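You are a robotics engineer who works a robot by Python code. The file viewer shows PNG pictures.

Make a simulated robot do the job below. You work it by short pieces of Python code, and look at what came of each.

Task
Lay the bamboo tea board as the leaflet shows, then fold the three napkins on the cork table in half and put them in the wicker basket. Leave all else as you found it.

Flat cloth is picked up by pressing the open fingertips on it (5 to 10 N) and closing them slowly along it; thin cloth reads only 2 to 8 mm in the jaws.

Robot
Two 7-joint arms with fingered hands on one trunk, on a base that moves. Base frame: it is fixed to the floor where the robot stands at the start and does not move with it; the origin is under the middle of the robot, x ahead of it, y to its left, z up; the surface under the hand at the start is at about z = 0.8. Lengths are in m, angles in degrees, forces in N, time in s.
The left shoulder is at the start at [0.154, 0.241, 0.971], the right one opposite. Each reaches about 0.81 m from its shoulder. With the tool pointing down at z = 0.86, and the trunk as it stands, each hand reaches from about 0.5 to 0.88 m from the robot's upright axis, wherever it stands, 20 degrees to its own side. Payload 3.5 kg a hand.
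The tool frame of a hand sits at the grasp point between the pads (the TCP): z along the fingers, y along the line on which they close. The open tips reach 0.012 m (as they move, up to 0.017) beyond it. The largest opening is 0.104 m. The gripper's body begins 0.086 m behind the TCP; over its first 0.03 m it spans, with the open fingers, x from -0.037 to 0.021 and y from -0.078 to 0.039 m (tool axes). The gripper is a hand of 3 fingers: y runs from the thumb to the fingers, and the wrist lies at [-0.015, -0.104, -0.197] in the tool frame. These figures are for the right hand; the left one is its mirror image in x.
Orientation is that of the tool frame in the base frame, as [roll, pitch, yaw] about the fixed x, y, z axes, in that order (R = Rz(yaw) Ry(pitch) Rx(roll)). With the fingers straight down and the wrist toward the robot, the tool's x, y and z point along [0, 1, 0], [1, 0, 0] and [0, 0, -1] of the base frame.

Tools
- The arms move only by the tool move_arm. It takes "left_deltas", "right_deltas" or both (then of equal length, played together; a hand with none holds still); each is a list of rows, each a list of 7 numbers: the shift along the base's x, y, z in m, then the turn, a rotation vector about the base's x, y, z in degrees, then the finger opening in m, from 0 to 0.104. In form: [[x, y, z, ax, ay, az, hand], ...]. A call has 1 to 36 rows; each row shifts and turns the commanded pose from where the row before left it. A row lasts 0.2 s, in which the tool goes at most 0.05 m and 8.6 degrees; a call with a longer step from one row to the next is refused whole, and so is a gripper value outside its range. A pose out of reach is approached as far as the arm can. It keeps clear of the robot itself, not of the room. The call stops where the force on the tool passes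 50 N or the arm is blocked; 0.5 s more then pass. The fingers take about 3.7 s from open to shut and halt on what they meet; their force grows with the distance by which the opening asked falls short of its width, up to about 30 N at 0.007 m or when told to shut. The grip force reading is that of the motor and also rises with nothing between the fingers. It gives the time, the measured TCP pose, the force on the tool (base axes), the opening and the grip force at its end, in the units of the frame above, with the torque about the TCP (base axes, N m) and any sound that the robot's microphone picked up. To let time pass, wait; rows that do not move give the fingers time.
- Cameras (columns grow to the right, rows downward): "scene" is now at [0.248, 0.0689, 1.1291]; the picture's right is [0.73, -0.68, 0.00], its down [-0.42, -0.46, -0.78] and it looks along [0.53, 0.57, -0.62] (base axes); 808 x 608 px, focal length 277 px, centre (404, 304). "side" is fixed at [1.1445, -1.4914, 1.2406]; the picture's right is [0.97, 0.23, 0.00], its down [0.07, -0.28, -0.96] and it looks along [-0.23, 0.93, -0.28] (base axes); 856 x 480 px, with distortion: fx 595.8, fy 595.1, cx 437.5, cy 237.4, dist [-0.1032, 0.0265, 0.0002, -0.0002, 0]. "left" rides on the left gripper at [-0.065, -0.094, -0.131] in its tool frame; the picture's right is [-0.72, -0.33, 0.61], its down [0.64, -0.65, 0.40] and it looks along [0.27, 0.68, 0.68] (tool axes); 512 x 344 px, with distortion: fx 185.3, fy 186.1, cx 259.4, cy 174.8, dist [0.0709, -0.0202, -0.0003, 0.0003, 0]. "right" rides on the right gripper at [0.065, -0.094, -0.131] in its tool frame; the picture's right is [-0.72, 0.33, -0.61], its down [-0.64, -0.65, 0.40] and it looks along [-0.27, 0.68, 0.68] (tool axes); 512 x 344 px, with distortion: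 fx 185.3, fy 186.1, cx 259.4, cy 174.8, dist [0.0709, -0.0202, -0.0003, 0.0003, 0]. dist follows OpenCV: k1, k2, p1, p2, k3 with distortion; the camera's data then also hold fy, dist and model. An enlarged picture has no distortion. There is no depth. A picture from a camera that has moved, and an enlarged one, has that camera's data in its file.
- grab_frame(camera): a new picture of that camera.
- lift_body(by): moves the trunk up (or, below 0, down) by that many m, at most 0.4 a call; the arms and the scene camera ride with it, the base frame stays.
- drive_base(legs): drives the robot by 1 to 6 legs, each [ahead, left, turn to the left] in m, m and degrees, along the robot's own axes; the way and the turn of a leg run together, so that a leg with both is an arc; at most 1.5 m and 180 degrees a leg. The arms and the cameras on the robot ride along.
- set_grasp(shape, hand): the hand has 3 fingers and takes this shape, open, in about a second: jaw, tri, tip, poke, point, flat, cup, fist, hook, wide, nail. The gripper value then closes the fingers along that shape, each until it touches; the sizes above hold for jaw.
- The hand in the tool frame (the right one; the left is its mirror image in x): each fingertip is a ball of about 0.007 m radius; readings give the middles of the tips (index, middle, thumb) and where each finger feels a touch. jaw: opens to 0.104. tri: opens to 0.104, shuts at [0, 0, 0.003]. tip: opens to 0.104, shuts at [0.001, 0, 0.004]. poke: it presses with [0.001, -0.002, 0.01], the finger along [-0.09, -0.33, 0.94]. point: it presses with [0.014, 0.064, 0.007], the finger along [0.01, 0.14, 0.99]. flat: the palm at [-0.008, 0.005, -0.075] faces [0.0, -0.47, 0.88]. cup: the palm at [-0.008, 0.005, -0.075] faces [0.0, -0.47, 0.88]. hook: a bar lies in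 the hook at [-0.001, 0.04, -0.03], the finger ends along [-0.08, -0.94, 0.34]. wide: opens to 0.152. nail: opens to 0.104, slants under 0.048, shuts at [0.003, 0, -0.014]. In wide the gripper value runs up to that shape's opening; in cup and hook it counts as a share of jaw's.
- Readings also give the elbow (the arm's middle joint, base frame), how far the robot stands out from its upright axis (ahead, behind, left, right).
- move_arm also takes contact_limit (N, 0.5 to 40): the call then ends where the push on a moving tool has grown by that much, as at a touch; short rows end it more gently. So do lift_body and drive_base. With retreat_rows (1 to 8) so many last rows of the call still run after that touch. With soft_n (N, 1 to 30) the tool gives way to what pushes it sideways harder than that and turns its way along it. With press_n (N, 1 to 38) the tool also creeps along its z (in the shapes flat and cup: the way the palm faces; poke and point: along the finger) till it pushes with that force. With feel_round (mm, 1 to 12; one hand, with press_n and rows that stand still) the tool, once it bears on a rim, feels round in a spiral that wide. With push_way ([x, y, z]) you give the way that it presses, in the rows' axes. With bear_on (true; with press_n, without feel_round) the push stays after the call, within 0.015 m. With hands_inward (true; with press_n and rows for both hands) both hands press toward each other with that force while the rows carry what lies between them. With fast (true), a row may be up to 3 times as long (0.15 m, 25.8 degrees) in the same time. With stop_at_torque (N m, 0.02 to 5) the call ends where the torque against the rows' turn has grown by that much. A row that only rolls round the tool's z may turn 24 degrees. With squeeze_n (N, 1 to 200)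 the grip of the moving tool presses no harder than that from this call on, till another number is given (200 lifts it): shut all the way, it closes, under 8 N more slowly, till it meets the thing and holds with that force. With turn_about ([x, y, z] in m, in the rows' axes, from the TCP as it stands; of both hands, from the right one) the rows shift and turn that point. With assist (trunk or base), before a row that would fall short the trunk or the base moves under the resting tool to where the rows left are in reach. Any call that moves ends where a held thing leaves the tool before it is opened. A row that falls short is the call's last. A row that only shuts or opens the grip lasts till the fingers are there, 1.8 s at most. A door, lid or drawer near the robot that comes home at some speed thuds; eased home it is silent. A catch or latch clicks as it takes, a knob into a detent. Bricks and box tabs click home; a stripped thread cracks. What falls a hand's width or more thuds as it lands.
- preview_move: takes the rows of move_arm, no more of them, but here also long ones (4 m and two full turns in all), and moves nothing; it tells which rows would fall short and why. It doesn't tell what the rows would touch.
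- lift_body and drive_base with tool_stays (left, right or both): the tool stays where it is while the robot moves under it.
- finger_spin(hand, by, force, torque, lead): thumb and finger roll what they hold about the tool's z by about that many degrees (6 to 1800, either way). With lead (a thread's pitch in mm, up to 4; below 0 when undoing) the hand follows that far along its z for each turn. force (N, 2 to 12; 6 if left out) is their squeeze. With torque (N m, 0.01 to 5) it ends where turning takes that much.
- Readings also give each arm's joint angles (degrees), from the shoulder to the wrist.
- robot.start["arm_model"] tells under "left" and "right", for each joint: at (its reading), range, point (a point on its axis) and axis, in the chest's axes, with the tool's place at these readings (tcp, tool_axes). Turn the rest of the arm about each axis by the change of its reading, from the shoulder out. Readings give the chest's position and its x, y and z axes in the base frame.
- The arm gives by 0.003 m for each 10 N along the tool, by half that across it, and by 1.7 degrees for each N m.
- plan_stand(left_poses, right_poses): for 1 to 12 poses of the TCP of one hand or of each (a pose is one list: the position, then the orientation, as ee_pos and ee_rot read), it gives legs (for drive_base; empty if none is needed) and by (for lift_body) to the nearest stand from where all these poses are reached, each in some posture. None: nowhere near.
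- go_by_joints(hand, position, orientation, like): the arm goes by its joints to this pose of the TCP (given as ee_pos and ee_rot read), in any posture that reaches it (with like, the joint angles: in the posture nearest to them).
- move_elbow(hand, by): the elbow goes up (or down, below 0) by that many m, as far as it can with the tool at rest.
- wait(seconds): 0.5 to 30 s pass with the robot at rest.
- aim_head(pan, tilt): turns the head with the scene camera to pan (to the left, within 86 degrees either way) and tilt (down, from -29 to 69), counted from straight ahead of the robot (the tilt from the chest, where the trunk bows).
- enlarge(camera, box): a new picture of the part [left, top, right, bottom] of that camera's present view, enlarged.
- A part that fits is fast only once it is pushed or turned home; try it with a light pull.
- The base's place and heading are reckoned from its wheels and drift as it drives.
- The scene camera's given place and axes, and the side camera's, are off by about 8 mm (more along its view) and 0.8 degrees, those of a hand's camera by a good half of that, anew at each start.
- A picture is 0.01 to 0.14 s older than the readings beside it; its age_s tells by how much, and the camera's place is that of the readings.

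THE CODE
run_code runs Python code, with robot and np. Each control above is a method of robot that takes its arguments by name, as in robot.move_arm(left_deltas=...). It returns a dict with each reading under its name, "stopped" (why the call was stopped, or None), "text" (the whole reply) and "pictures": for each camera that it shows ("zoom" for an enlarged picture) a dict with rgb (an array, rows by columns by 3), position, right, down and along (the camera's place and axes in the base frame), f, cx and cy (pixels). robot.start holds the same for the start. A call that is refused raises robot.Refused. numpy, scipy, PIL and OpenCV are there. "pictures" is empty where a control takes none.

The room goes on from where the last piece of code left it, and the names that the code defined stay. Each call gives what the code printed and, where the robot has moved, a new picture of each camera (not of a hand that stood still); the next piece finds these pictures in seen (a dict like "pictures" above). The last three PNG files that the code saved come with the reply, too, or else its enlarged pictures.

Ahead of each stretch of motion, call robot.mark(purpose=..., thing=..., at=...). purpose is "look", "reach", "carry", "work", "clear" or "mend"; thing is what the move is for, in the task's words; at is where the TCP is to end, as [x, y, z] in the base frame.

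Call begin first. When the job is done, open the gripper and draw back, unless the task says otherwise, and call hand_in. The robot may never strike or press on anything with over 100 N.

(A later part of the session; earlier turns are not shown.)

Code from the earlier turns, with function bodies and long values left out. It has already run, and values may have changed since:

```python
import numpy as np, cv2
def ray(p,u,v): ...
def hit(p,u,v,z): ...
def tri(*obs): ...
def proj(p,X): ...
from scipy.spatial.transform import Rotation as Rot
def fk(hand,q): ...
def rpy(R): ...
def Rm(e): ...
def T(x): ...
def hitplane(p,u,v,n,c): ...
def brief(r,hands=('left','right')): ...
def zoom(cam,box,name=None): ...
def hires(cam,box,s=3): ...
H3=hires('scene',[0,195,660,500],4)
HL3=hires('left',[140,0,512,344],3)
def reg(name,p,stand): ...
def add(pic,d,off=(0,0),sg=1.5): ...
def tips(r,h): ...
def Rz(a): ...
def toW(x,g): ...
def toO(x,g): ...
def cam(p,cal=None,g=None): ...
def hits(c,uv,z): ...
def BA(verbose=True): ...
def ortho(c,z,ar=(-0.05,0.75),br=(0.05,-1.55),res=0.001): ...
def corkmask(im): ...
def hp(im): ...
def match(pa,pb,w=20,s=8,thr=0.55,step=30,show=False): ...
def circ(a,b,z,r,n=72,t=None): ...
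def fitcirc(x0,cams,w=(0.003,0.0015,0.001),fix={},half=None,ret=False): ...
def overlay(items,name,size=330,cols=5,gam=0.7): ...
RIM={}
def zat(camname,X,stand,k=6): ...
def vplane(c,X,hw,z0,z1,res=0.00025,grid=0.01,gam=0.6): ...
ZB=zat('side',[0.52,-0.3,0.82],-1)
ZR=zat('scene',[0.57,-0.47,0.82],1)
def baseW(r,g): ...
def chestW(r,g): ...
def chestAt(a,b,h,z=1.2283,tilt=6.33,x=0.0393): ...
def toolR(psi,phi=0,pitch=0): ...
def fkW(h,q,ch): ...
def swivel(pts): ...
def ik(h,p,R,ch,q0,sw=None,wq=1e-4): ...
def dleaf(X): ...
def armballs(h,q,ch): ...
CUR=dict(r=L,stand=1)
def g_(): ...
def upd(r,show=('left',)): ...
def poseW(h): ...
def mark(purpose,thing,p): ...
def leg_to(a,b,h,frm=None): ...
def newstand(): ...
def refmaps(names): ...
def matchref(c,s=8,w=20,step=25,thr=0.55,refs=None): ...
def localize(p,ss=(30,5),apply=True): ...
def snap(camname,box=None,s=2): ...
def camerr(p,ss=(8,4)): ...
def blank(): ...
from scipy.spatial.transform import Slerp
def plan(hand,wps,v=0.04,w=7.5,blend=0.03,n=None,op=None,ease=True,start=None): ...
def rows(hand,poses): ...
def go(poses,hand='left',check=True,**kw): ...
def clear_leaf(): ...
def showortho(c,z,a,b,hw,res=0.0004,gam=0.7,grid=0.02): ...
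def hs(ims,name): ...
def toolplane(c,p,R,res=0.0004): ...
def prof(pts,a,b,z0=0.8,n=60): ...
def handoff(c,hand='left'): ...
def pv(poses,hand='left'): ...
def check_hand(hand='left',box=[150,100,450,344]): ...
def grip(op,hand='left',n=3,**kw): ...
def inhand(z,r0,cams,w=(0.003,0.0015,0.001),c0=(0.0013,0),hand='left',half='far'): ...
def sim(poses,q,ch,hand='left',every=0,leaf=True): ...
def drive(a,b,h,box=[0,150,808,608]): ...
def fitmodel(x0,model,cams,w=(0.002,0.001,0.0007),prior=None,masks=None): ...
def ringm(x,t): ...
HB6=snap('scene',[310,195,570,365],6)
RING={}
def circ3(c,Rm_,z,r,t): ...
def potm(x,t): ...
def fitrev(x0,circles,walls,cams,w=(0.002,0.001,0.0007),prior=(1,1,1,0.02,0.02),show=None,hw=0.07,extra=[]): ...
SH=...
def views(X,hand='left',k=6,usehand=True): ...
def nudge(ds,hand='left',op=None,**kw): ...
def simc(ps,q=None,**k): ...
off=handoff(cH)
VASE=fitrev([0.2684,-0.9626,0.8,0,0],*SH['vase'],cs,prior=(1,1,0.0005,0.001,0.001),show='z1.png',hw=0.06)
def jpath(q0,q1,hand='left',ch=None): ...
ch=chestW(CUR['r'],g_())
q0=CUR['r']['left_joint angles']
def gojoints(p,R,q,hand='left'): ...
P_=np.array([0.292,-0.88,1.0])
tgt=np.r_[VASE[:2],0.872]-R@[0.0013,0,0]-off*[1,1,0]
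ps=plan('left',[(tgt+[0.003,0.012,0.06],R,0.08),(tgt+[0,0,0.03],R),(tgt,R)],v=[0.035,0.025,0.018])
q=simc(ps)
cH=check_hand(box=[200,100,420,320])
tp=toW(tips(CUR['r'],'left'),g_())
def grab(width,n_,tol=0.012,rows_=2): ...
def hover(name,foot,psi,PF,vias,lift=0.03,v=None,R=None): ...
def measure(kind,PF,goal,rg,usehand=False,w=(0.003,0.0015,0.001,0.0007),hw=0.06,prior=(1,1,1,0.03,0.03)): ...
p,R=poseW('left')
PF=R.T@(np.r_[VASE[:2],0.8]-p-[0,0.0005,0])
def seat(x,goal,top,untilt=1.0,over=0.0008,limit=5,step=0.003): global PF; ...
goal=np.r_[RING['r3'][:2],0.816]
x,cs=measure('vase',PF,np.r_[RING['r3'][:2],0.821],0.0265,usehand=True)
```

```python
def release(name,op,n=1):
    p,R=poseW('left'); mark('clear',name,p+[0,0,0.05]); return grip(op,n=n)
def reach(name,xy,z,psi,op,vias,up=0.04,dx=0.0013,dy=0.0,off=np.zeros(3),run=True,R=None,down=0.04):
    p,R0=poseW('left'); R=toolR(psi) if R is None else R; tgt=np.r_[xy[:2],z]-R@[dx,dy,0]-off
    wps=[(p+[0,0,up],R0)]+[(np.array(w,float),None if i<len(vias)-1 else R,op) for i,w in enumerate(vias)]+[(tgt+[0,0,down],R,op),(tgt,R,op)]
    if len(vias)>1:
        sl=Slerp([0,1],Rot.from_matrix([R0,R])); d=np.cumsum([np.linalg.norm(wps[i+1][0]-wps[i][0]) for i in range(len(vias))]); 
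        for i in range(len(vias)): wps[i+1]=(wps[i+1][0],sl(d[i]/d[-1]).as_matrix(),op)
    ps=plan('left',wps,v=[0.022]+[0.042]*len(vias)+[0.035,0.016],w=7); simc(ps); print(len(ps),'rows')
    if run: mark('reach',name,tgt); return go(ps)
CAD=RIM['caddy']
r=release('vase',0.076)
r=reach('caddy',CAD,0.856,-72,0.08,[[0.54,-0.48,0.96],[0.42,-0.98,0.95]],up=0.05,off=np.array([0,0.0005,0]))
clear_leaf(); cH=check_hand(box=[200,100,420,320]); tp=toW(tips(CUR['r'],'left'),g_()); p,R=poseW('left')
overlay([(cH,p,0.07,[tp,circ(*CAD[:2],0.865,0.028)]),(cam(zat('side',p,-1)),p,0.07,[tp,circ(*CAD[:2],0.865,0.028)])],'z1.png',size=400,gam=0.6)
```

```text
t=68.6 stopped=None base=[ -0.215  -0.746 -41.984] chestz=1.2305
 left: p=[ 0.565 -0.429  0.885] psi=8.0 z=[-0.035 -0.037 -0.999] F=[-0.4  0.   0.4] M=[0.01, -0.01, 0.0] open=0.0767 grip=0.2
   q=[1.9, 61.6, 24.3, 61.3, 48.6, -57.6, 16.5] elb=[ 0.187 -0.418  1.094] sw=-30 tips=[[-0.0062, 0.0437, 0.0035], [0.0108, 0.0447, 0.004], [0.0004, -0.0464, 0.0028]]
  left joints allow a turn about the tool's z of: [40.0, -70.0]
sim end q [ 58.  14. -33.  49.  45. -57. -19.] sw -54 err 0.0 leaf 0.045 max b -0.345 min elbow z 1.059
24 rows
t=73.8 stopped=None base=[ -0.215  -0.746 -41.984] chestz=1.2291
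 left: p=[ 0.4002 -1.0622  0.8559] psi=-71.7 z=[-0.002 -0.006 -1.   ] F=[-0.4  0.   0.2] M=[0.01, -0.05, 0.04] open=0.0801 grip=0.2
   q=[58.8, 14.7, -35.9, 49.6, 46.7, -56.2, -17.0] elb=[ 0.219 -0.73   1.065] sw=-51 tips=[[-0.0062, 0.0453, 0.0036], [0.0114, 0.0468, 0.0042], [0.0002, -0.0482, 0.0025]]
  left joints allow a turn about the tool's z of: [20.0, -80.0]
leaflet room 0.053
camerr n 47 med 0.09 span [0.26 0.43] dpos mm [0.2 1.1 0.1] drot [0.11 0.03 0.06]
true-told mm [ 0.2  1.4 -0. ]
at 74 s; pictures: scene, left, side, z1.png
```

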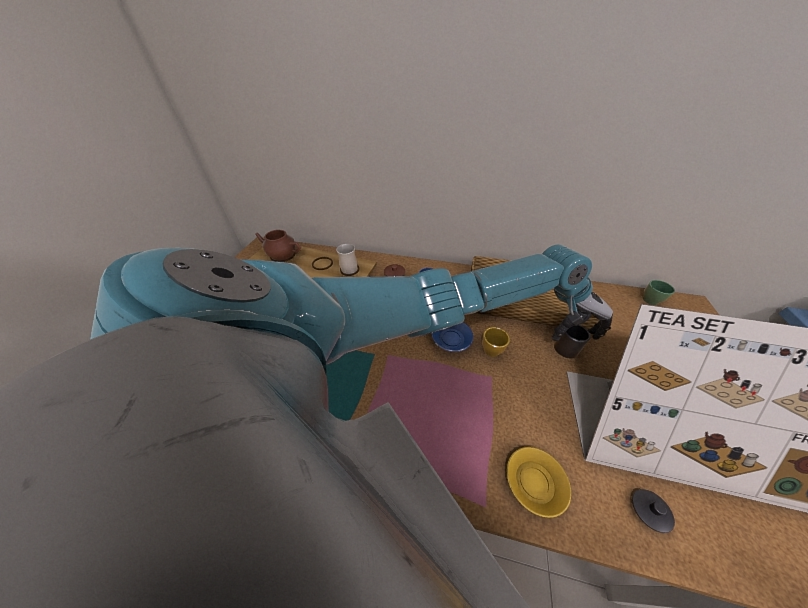

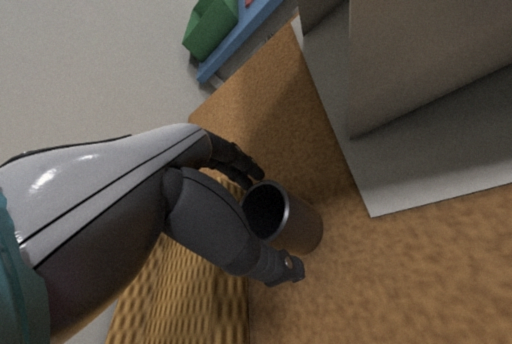

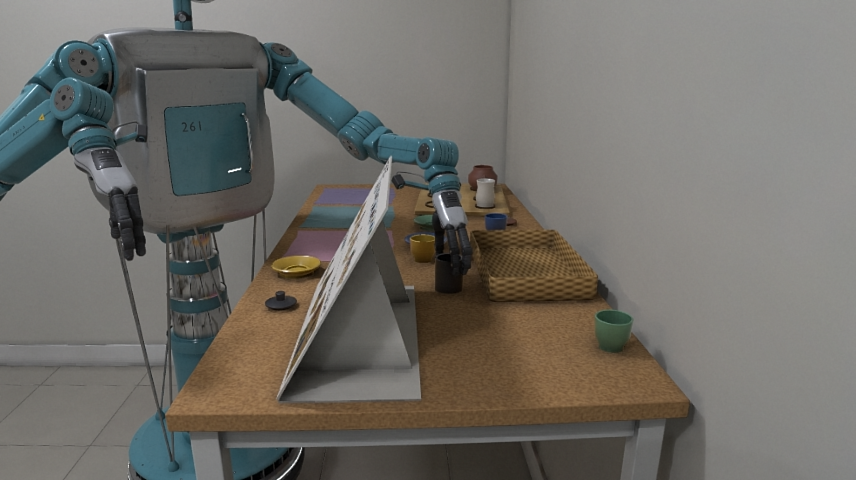

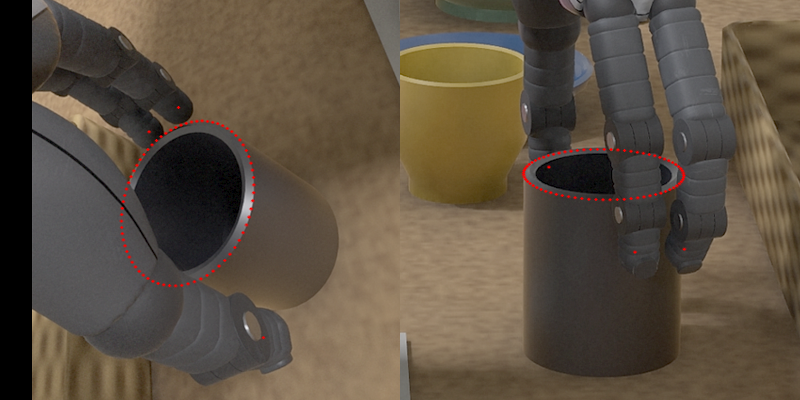

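```python
r=grab(0.054,12); p,R=poseW('left'); PF=R.T@(np.r_[CAD[:2],0.8]-p-[0,0.0014,0]); print(PF)
r=hover('caddy',np.r_[RING['r2'][:2],0.827],15,PF,[[0.41,-0.98,0.95],[0.49,-0.42,0.975],[0.56,-0.338,0.96]],lift=0.05)
x,cs=measure('caddy',PF,np.r_[RING['r2'][:2],0.821],0.0295,usehand=True)
```

```text
t=75.7 stopped=None base=[ -0.215  -0.746 -41.984] chestz=1.2291
 left: p=[ 0.4002 -1.0622  0.8561] psi=-71.7 z=[-0.002 -0.006 -1.   ] F=[-0.2 -0.4 -0.1] M=[0.01, -0.02, 0.0] open=0.047 grip=11.4
   q=[58.7, 14.8, -35.9, 49.7, 46.7, -56.2, -17.0] elb=[ 0.219 -0.73   1.065] sw=-51 tips=[[-0.0061, 0.0296, 0.0046], [0.0105, 0.0288, 0.0037], [-0.0007, -0.0337, 0.0036]]
  left_touch: [[-0.0062, 0.0247, 0.0039], [0.0096, 0.0243, 0.0046], [-0.0016, -0.0292, 0.0033]] | left joints allow a turn about the tool's z of: [20.0, -80.0]
[0.0014 0.0001 0.0561]
sim end q [ 55.  67.  -0.   2.  51. -44. -21.] sw 129 err 0.0345 leaf 0.043 max b -0.219 min elbow z 1.066
Traceback (most recent call last):
  File "code44", line 2, in <module>
    r=hover('caddy',np.r_[RING['r2'][:2],0.827],15,PF,[[0.41,-0.98,0.95],[0.49,-0.42,0.975],[0.56,-0.338,0.96]],lift=0.05)
  File "code41", line 9, in hover
    ps=plan('left',wps,v=[0.02]+[0.04]*len(vias)+[0.04,0.016],op=0.0,w=6.5); simc(ps); mark('carry',name,tgt-[0,0,0.01]); return go(ps)
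                                                                                                                                 ~~^^^^
  File "code21", line 27, in go
    t=robot.preview_move(**{hand+'_deltas':rw})['text']
      ~~~~~~~~~~~~~~~~~~^^^^^^^^^^^^^^^^^^^^^^^
Refused: the rows must be a list of 1 to 36 entries
at 76 s; pictures: scene, left, side
```

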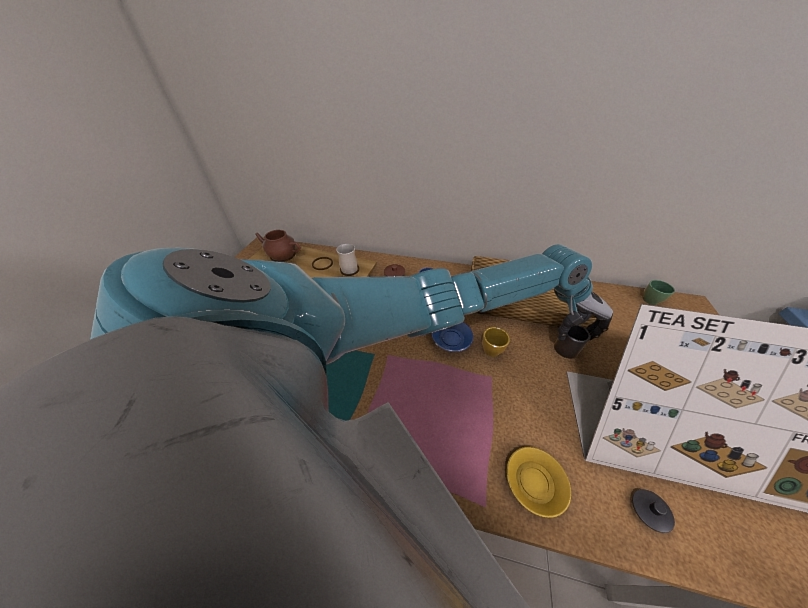

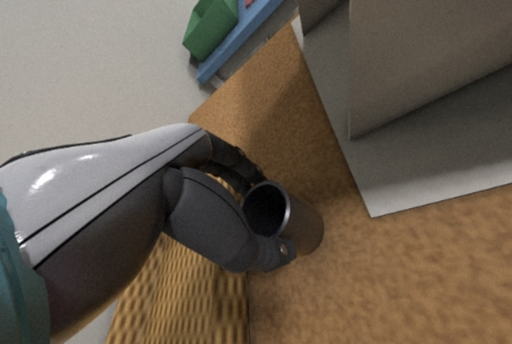

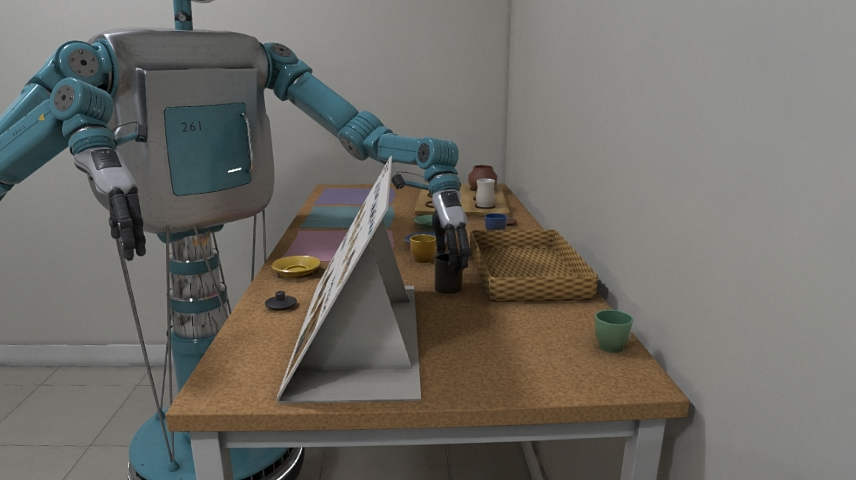

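```python
def hover(name,foot,psi,PF,vias,lift=0.03,R=None,down=0.035,run=True,t0=0):
    p,R0=poseW('left'); R=toolR(psi) if R is None else R; tgt=np.array(foot)-R@PF
    P=[p+[0,0,lift]]+[np.array(w,float) for w in vias]+[tgt+[0,0,down]]
    d=np.r_[0,np.cumsum(np.linalg.norm(np.diff(P,axis=0),axis=1))]; f=np.clip((d-d[t0])/(d[max(len(d)-2,t0+1)]-d[t0]),0,1); sl=Slerp([0,1],Rot.from_matrix([R0,R]))
    wps=[(w,sl(s).as_matrix()) for w,s in zip(P,f)]+[(tgt,R)]
    ps=plan('left',wps,v=[0.02]+[0.04]*len(vias)+[0.03,0.016],op=0.0,w=6.5); simc(ps); print(len(ps),'rows')
    if run: mark('carry',name,tgt-[0,0,0.01]); return go(ps)
r=hover('caddy',np.r_[RING['r2'][:2],0.827],18,PF,[[0.41,-0.98,0.95],[0.48,-0.43,0.975],[0.555,-0.342,0.955]],lift=0.05,t0=1)
x,cs=measure('caddy',PF,np.r_[RING['r2'][:2],0.821],0.0295,usehand=True)
```

```text
sim end q [  9.  62.  31.  44.  42. -53.   8.] sw -40 err 0.0 leaf 0.043 max b -0.292 min elbow z 1.06
28 rows
t=81.7 stopped=None base=[ -0.215  -0.746 -41.984] chestz=1.2311
 left: p=[ 0.572  -0.3315  0.8829] psi=17.7 z=[-0.005 -0.002 -1.   ] F=[-0.2  0.7 -1.5] M=[-0.08, -0.07, -0.04] open=0.0468 grip=11.9
   q=[6.9, 65.2, 23.9, 42.0, 49.7, -50.4, 10.0] elb=[ 0.201 -0.42   1.113] sw=-31 tips=[[-0.0068, 0.0288, 0.004], [0.0105, 0.0288, 0.0037], [-0.0004, -0.0353, 0.0033]]
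  left_touch: [[-0.0063, 0.0252, 0.0037], [0.009, 0.0234, 0.0043], [-0.0004, -0.03, 0.0028]] | left joints allow a turn about the tool's z of: [10.0, -50.0]
fit [ 0.5696 -0.3314  0.8275] tilt [-0.2  0.8] med 0.12 n 407
guess [ 0.5714 -0.3302  0.8268] foot - goal mm [-2.  -0.9  6.5]
at 82 s; pictures: scene, left, side, z1.png
```

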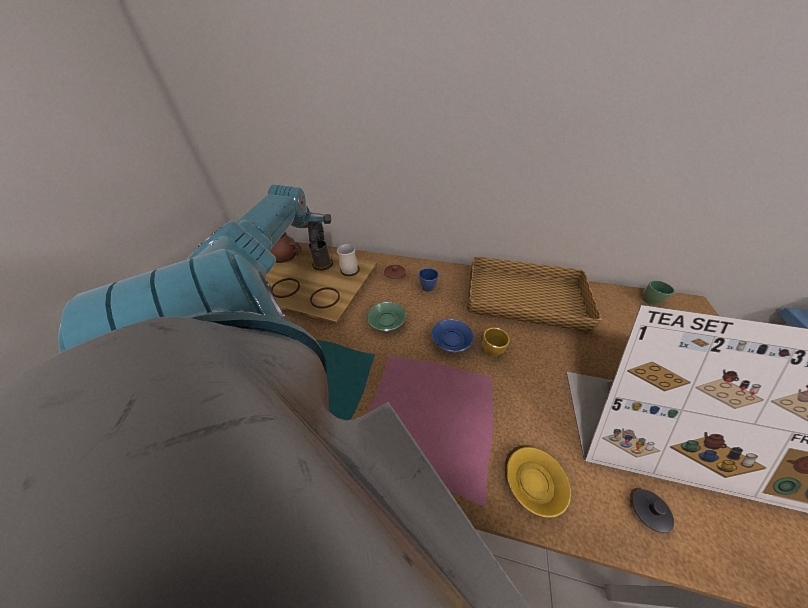

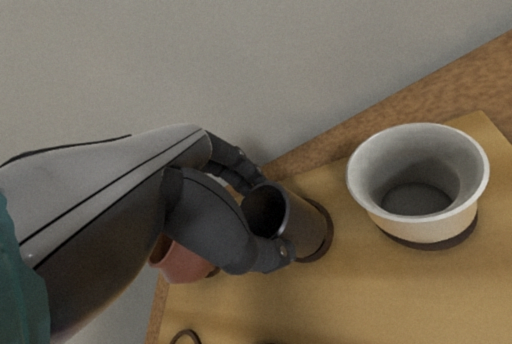

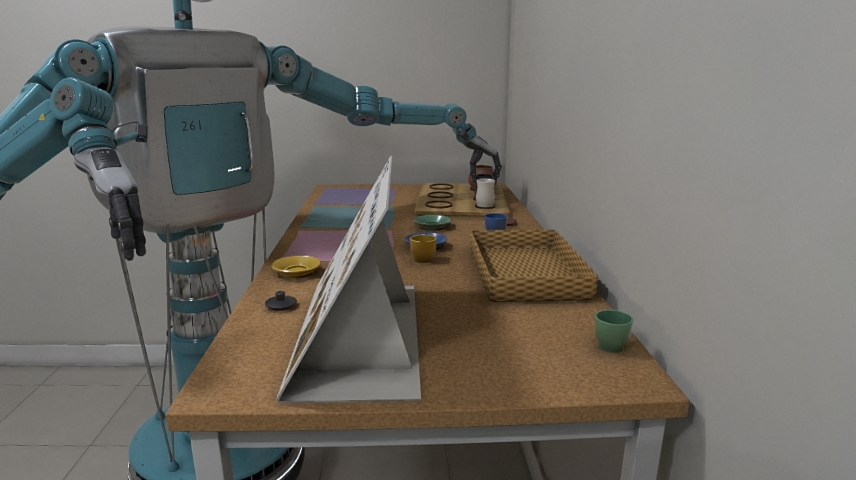

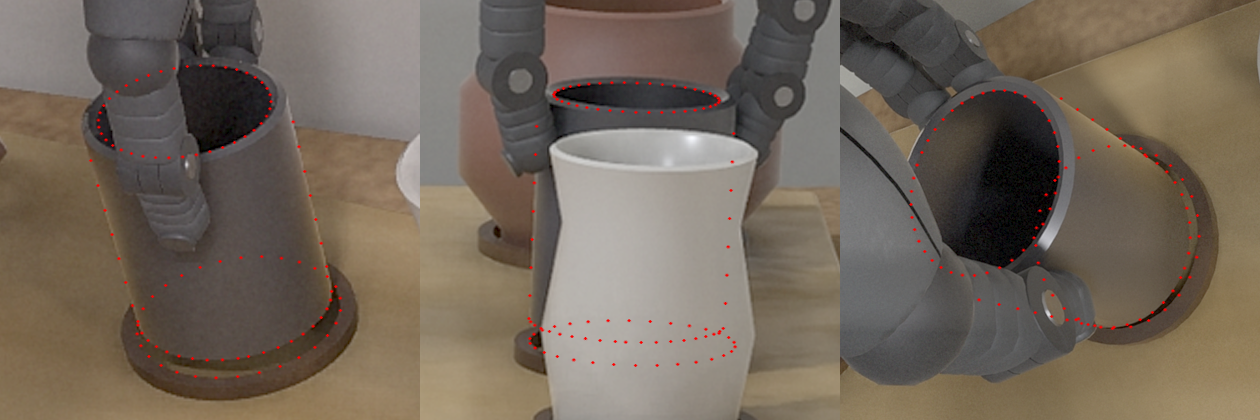

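```python
goal=np.r_[RING['r2'][:2],0.816]; r=seat(x,goal-[0.0003,0,0],0.821)
x,cs=measure('caddy',PF,np.r_[RING['r2'][:2],0.821],0.0295,usehand=True)
```

```text
t=83.2 stopped=None base=[ -0.215  -0.746 -41.984] chestz=1.2311
 left: p=[ 0.5737 -0.3318  0.8715] psi=17.7 z=[ 0.009  0.001 -1.   ] F=[-0.5  0.4 -0.6] M=[-0.09, -0.07, -0.04] open=0.0468 grip=11.4
   q=[8.4, 64.0, 22.8, 40.4, 49.2, -48.0, 9.2] elb=[ 0.201 -0.424  1.108] sw=-32 tips=[[-0.0068, 0.0288, 0.004], [0.0105, 0.0288, 0.0037], [-0.0004, -0.0353, 0.0033]]
  left_touch: [[-0.0065, 0.0249, 0.004], [0.009, 0.0237, 0.0035], [0.0002, -0.0302, 0.0027]] | left joints allow a turn about the tool's z of: [10.0, -50.0]
fit [ 0.574  -0.3294  0.8141] tilt [ 0.9 -0.7] med 0.22 n 345
guess [ 0.572  -0.3315  0.816 ] foot - goal mm [ 2.5  1.  -6.9]
at 83 s; pictures: scene, left, side, z1.png
```

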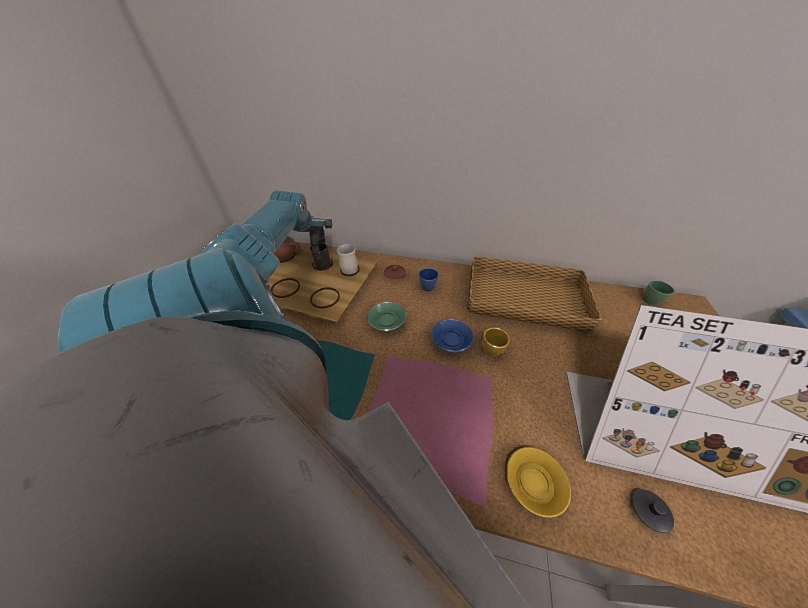

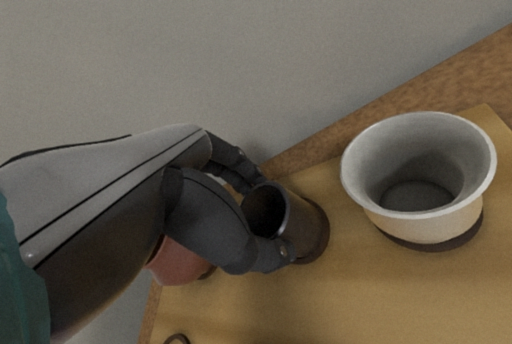

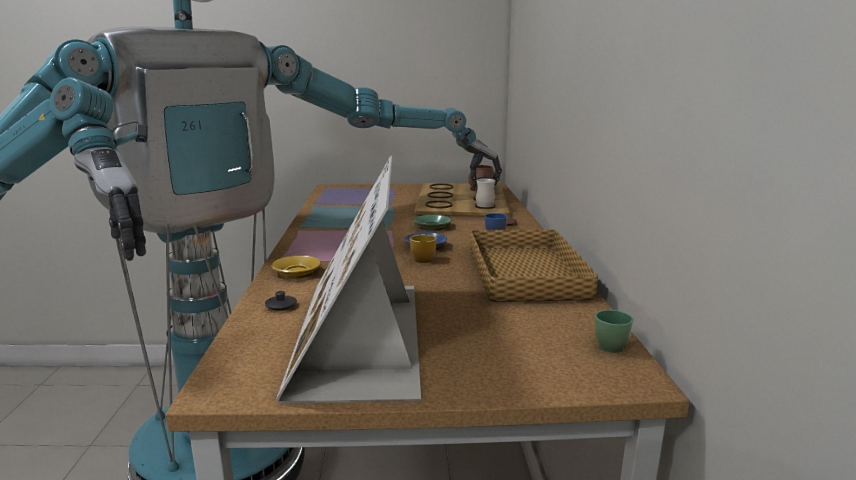

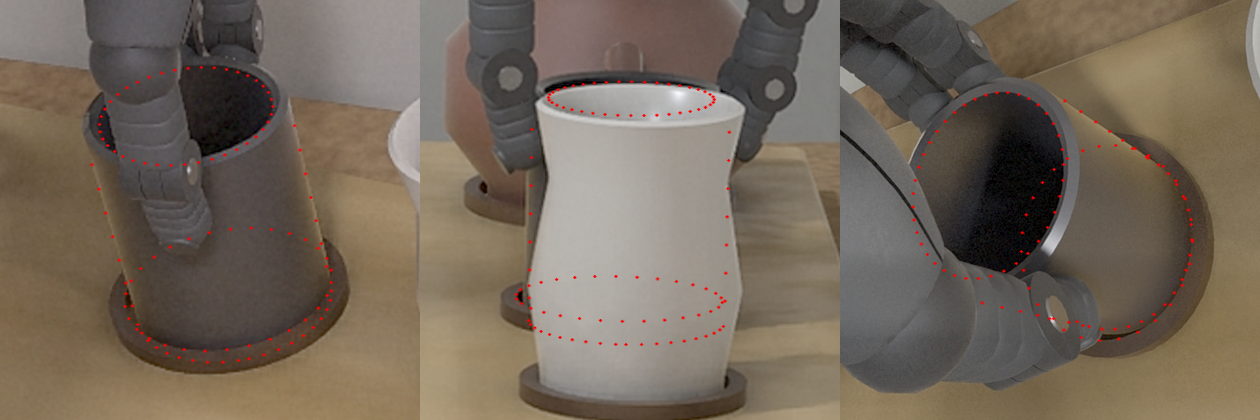

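```python
Zk=zat('scene',[0.0856,-1.1396,0.81],CUR['stand']); Zk2=zat('side',[0.0856,-1.1396,0.81],-1); Zk3=snap('right',[0,60,170,230],5)
Zr=zat('scene',[0.59,-0.577,0.81],CUR['stand'])
SH['blid']=([(0.029,0.0105,'far'),(0.029,0.007,'near')],[(0.0085,0.015,0.0085,0.026)])
BL=fitrev([0.0856,-1.1396,0.8,0,0],*SH['blid'],[cam(Zk),cam(Zk2),cam(H3),cam(HL3)],prior=(1,1,1,0.001,0.001),show='z1.png',hw=0.04)
SH['rlid']=([(0.035,0.0105,'far'),(0.035,0.007,'near')],[(0.0085,0.018,0.0085,0.029)])
RL=fitrev([0.5898,-0.5769,0.8,0,0],*SH['rlid'],[cam(Zr),cam(ZR),cam(HB6),cam(ZB)],prior=(1,1,1,0.001,0.001),show='z2.png',hw=0.045)
hs([vplane(cam(Zk2),BL,0.035,0.785,0.84,res=0.000125,grid=0.005),vplane(cam(ZB),RL,0.04,0.785,0.84,res=0.000125,grid=0.005)],'z3.png')
```

```text
fit [ 0.0851 -1.1397  0.7989] tilt [0.  1.7] med 0.17 n 473
fit [ 0.5895 -0.5766  0.8006] tilt [ 0. -0.] med 0.29 n 294
at 83 s; pictures: z1.png, z2.png, z3.png
```

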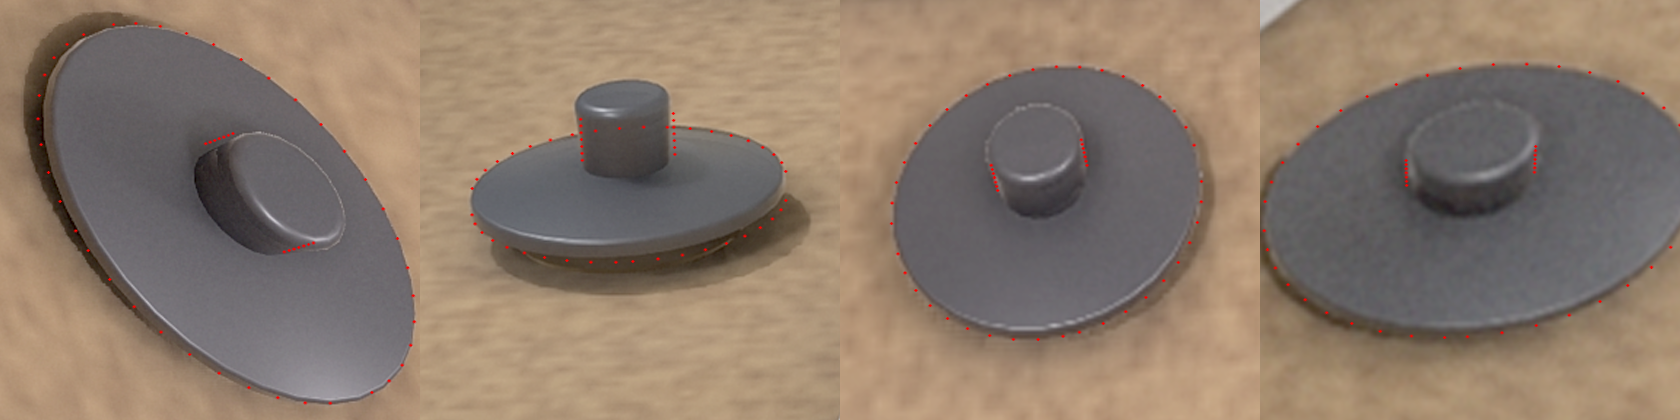

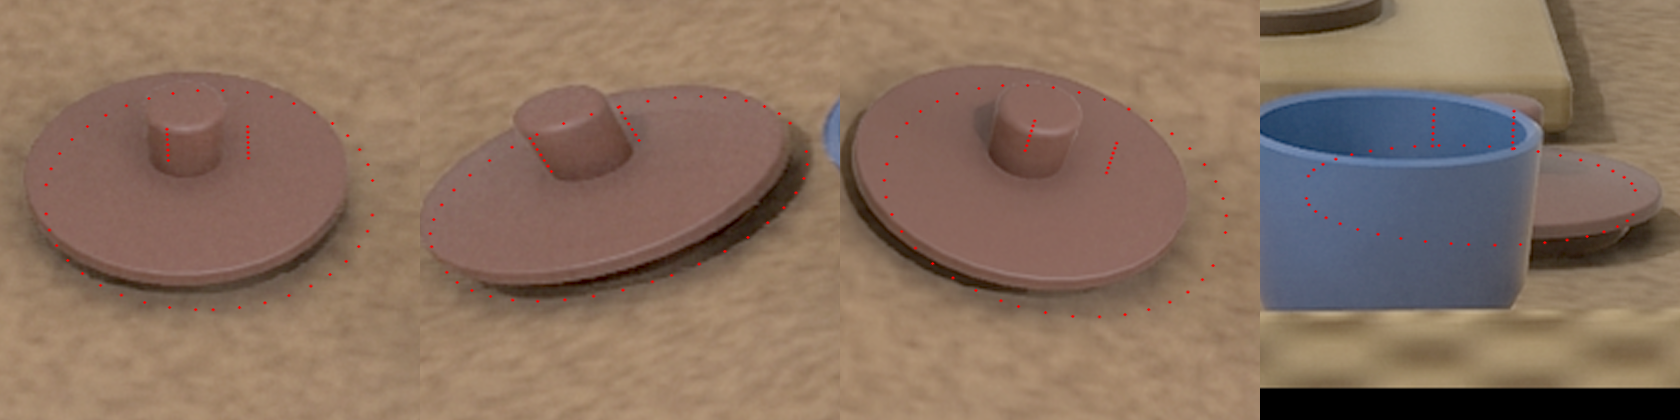

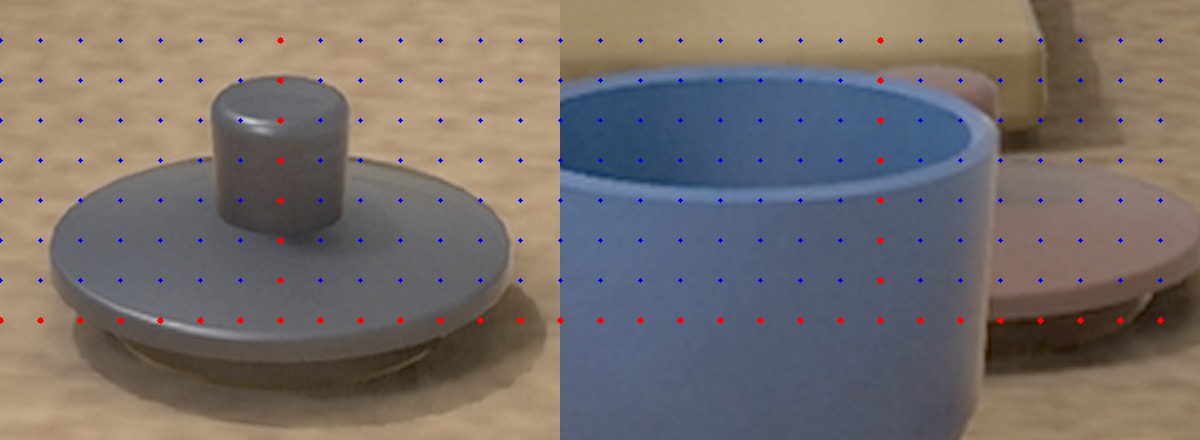

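```python
SH['blid']=([(0.0288,0.0095,'far'),(0.0288,0.0070,'near')],[(0.008,0.015,0.0085,0.026)])
SH['rlid']=([(0.0346,0.0095,'far'),(0.0346,0.0070,'near')],[(0.008,0.015,0.0085,0.026)])
BL=fitrev([0.0853,-1.1396,0.8,0,0],*SH['blid'],[cam(Zk),cam(Zk2),cam(H3),cam(HL3)],prior=(1,1,1,0.001,0.001))
RL=fitrev([0.595,-0.570,0.8,0,0],*SH['rlid'],[cam(Zr),cam(ZR),cam(HB6),cam(ZB)],prior=(1,1,1,0.001,0.001),show='z2.png',hw=0.045)
r=release('caddy',0.076)
r=reach('black lid',BL,0.8255,-78,0.04,[[0.50,-0.39,0.965],[0.16,-0.90,0.95],[0.085,-1.11,0.90]],up=0.055,dx=0.002,dy=-0.001,off=np.array([0,0.001,0]),down=0.035)
clear_leaf(); cH=check_hand(box=[200,100,420,320]); tp=toW(tips(CUR['r'],'left'),g_()); p,R=poseW('left')
overlay([(cH,p,0.04,[tp,circ(*BL[:2],0.827,0.0085,20)]),(cam(zat('side',p,-1)),p,0.04,[tp,circ(*BL[:2],0.827,0.0085,20)])],'z1.png',size=400,gam=0.6)
```

```text
fit [ 0.0851 -1.1397  0.7999] tilt [0. 0.] med 0.14 n 542
fit [ 0.5972 -0.5695  0.7997] tilt [ 0.3 -0.7] med 0.14 n 475
t=84.6 stopped=None base=[ -0.215  -0.746 -41.984] chestz=1.2311
 left: p=[ 0.5737 -0.3317  0.871 ] psi=17.7 z=[ 0.009  0.001 -1.   ] F=[-0.6  1.  -0.4] M=[-0.12, -0.12, -0.07] open=0.0748 grip=0.0
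   q=[8.8, 64.0, 22.6, 40.1, 49.2, -47.9, 9.0] elb=[ 0.202 -0.425  1.108] sw=-32 tips=[[-0.006, 0.0447, 0.0043], [0.0108, 0.0453, 0.0047], [-0.0004, -0.0463, 0.0026]]
  left joints allow a turn about the tool's z of: [10.0, -50.0]
sim end q [ 40.  -3. -54.  79.  13. -67.  20.] sw -62 err 0.0123 leaf 0.07 max b -0.291 min elbow z 0.969
31 rows
PREVIEW: left hand would fall short: row 15, 16, 17, 18, 19, 20, 21 (row 15: joint 4 at its end (1 is at the shoulder); short by 0.011 m and 1.0 degrees; another posture of the arm reaches the last pose; with assist the robot looks for a place from which the rows are in reach)
left fingertips at the last pose, as now bent (base frame): [[0.631, -0.623, 0.822], [0.646, -0.615, 0.822], [0.594, -0.539, 0.822]]
Traceback (most recent call last):
  File "code48", line 6, in <module>
    r=reach('black lid',BL,0.8255,-78,0.04,[[0.50,-0.39,0.965],[0.16,-0.90,0.95],[0.085,-1.11,0.90]],up=0.055,dx=0.002,dy=-0.001,off=np.array([0,0.001,0]),down=0.035)
  File "code43", line 10, in reach
    if run: mark('reach',name,tgt); return go(ps)
                                           ~~^^^^
  File "code21", line 28, in go
    if not t.startswith('every row is in reach'): print('PREVIEW:',t); raise RuntimeError('not in reach')
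                                                                       ^^^^^^^^^^^^^^^^^^^^^^^^^^^^^^^^^^
RuntimeError: not in reach
at 85 s; pictures: scene, left, side, z2.png
```

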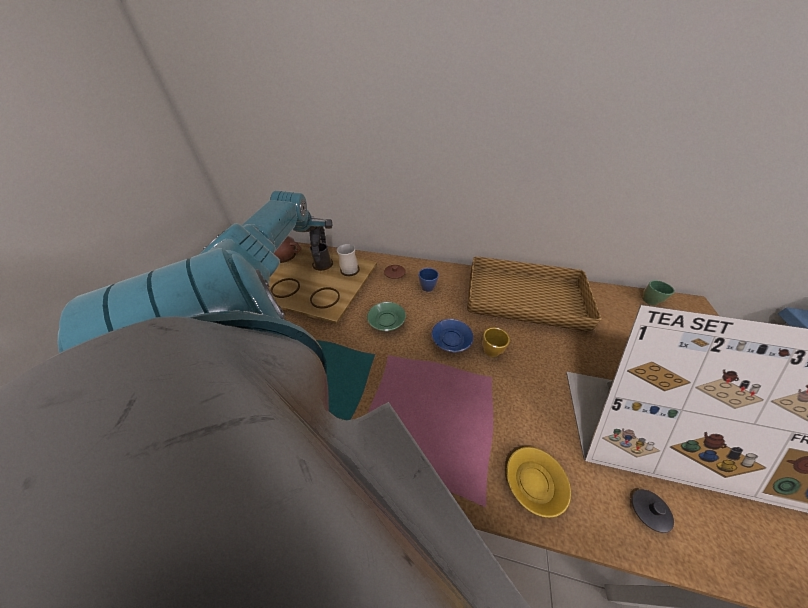

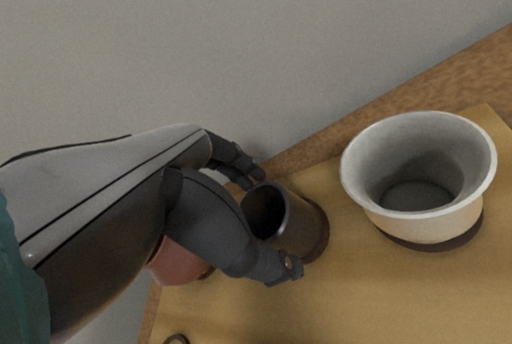

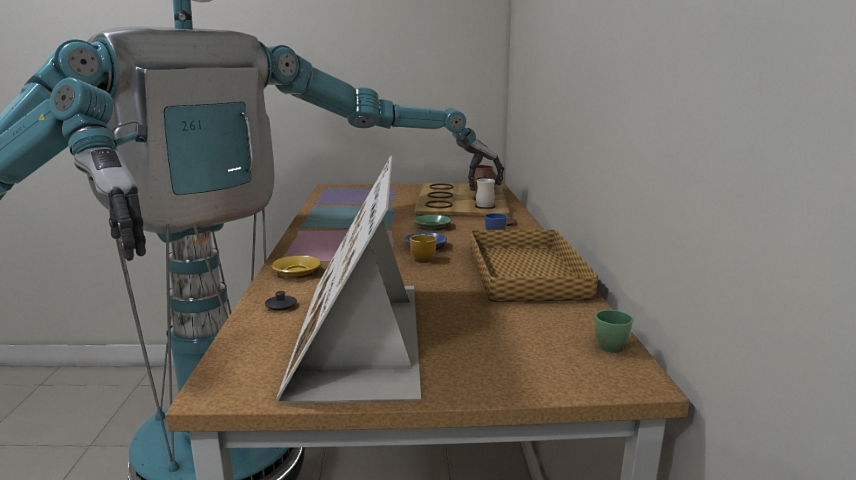

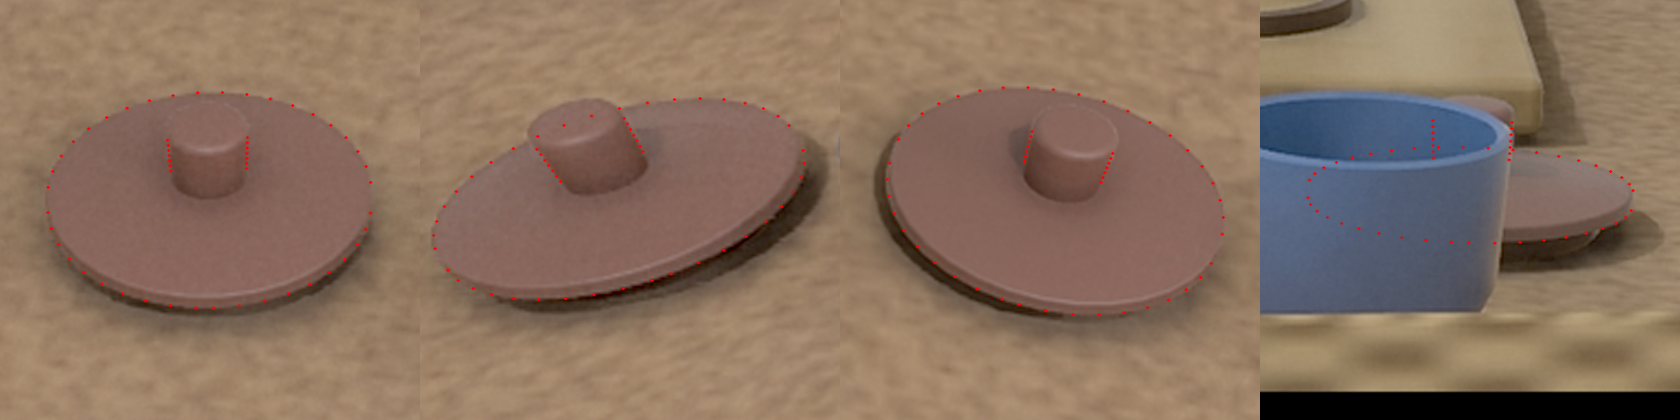

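```python
r=reach('black lid',BL,0.8255,-78,0.04,[[0.51,-0.40,0.955],[0.36,-0.72,0.93],[0.17,-0.96,0.905],[0.086,-1.11,0.88]],up=0.055,dx=0.002,dy=-0.001,off=np.array([0,0.001,0]),down=0.03)
clear_leaf(); cH=check_hand(box=[200,100,420,320]); tp=toW(tips(CUR['r'],'left'),g_()); p,R=poseW('left')
overlay([(cH,p,0.04,[tp,circ(*BL[:2],0.827,0.0085,20)]),(cam(zat('side',p,-1)),p,0.04,[tp,circ(*BL[:2],0.827,0.0085,20)])],'z1.png',size=400,gam=0.6)
```

```text
sim end q [ 39.  -4. -53.  79.  12. -67.  19.] sw -64 err 0.0 leaf 0.06 max b -0.291 min elbow z 0.966
30 rows
t=91.0 stopped=None base=[ -0.215  -0.746 -41.984] chestz=1.2303
 left: p=[ 0.0826 -1.1422  0.8253] psi=-77.8 z=[ 0.003 -0.005 -1.   ] F=[ 0.1  0.5 -0.2] M=[-0.1, 0.02, 0.0] open=0.0406 grip=0.0
   q=[43.9, -0.8, -59.9, 79.8, 16.1, -66.0, 26.4] elb=[ 0.118 -0.761  0.998] sw=-55 tips=[[-0.0062, 0.0262, 0.0039], [0.0114, 0.0271, 0.0041], [-0.0002, -0.0275, 0.0031]]
  left joints allow a turn about the tool's z of: [80.0, -40.0]
leaflet room 0.071
camerr n 46 med 0.06 span [0.1  0.26] dpos mm [0.4 0.9 0. ] drot [0.13 0.03 0.03]
true-told mm [ 0.4  1.2 -0.2]
at 91 s; pictures: scene, left, side, z1.png
```

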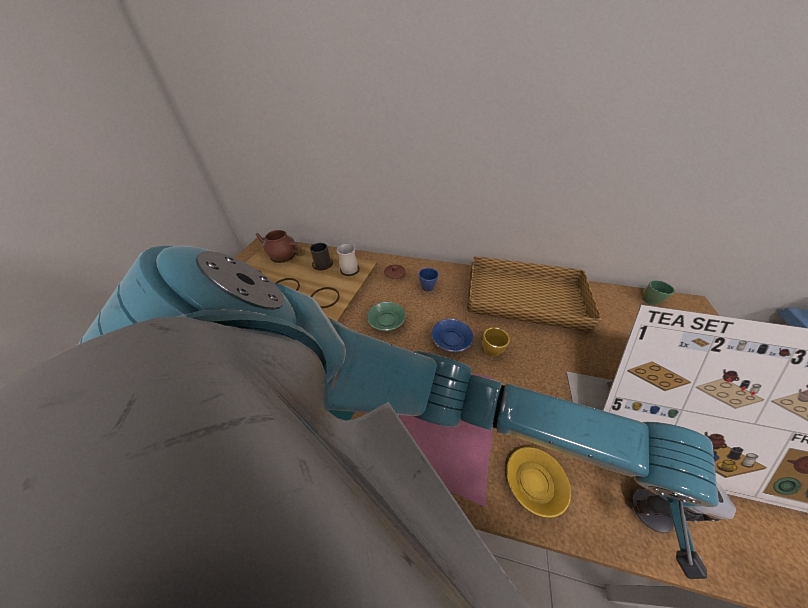

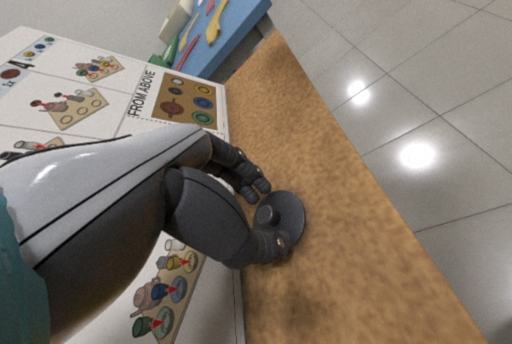

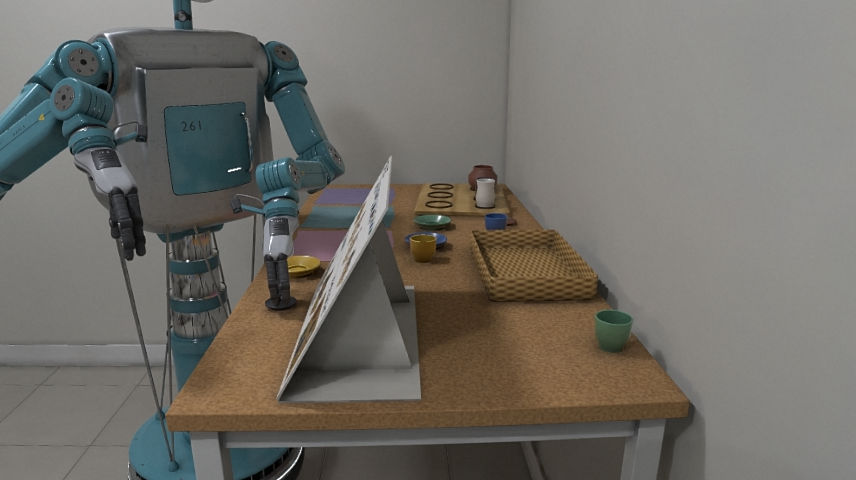

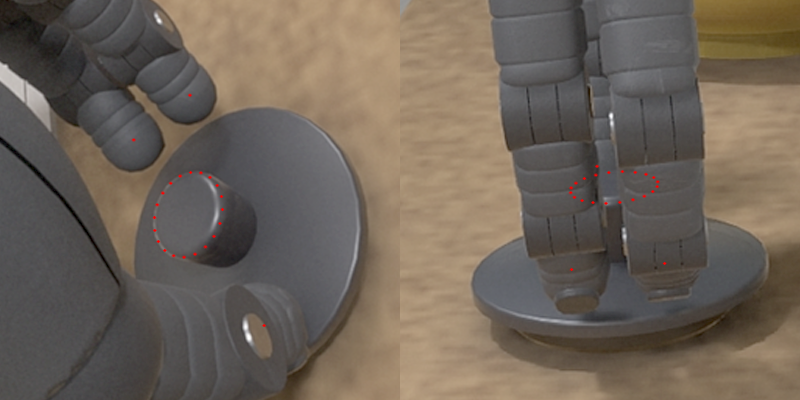

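```python
Zc=zat('scene',[0.575,-0.30,0.86],CUR['stand']); cc=cam(Zc)
CADX=fitrev([*RING['r2'][:2],0.816,0,0],[(0.0235,0.065,'all'),(0.028,0.065,'far')],[(0.028,0.008,0.028,0.065)],[cc],prior=(1,1,1e-5,1e-4,1e-4),show='z2.png',hw=0.05)
POTX=fitrev([*RING['r1'][:2],0.816,0,0],[(0.0297,0.078,'all')],SH['pot'][1],[cc,cam(zat('side',[0.58,-0.2,0.88],-1))],prior=(1,1,1e-5,1e-4,1e-4))
VASX=fitrev([*RING['r3'][:2],0.816,0,0],[(0.0282,0.08,'far')],SH['vase'][1],[cam(zat('scene',[0.56,-0.43,0.86],CUR['stand'])),cam(zat('side',[0.56,-0.43,0.86],-1))],prior=(1,1,1,0.02,0.02))
r=grab(0.015,8); p,R=poseW('left'); PF=R.T@(np.r_[BL[:2],0.8]-p-[0.0004,0.0012,0]); print(PF)
r=hover('black lid',np.r_[CADX[:2],0.887],18,PF,[[0.09,-1.09,0.88],[0.18,-0.95,0.915],[0.36,-0.70,0.94],[0.50,-0.40,0.965]],lift=0.025,down=0.03,t0=1)
x,cs=measure('blid',PF,np.r_[CADX[:2],0.881],0.0235,usehand=True,hw=0.045)
```

```text
fit [ 0.572  -0.3316  0.816 ] tilt [ 0. -0.] med 0.16 n 208
fit [ 0.5881 -0.1758  0.816 ] tilt [-0.  0.] med 0.15 n 379
fit [ 0.5627 -0.4282  0.8162] tilt [ 1.4 -2.1] med 0.12 n 237
t=93.3 stopped=None base=[ -0.215  -0.746 -41.984] chestz=1.2303
 left: p=[ 0.0825 -1.1421  0.8257] psi=-77.8 z=[ 0.003 -0.005 -1.   ] F=[0.1 0.3 0.8] M=[-0.1, 0.02, -0.04] open=0.0095 grip=4.9
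   q=[43.9, -0.8, -59.9, 80.0, 16.0, -66.1, 26.4] elb=[ 0.118 -0.761  0.998] sw=-55 tips=[[-0.0062, 0.0084, 0.0045], [0.0112, 0.009, 0.0039], [0.0007, -0.0156, 0.003]]
  left_touch: [[-0.0029, 0.0049, 0.0038], [0.0077, 0.0056, 0.0079], [0.0015, -0.0104, 0.0027]] | left joints allow a turn about the tool's z of: [80.0, -40.0]
[ 0.0023 -0.0008  0.0257]
sim end q [  1.  68.  27.  48.  51. -54.  14.] sw -28 err 0.0 leaf 0.063 max b -0.293 min elbow z 0.987
31 rows
t=100.0 stopped=None base=[ -0.215  -0.746 -41.984] chestz=1.2295
 left: p=[ 0.5736 -0.3334  0.912 ] psi=17.8 z=[-0.006  0.    -1.   ] F=[-0.  -0.1 -0.8] M=[0.0, -0.01, 0.01] open=0.0098 grip=5.6
   q=[-4.0, 72.4, 20.6, 47.1, 60.4, -49.7, 17.2] elb=[ 0.197 -0.401  1.142] sw=-16 tips=[[-0.0057, 0.0085, 0.0024], [0.0109, 0.009, 0.0027], [0.0007, -0.0156, 0.003]]
  left_touch: [[-0.0021, 0.0052, 0.003], [0.0081, 0.0037, 0.0038], [0.0014, -0.0098, 0.0026]] | left joints allow a turn about the tool's z of: [20.0, -50.0]
fit [ 0.5714 -0.332   0.8876] tilt [-0.6 -0.8] med 0.15 n 322
guess [ 0.572  -0.3315  0.8863] foot - goal mm [-0.6 -0.4  6.6]
at 100 s; pictures: scene, left, side, z2.png, z1.png
```

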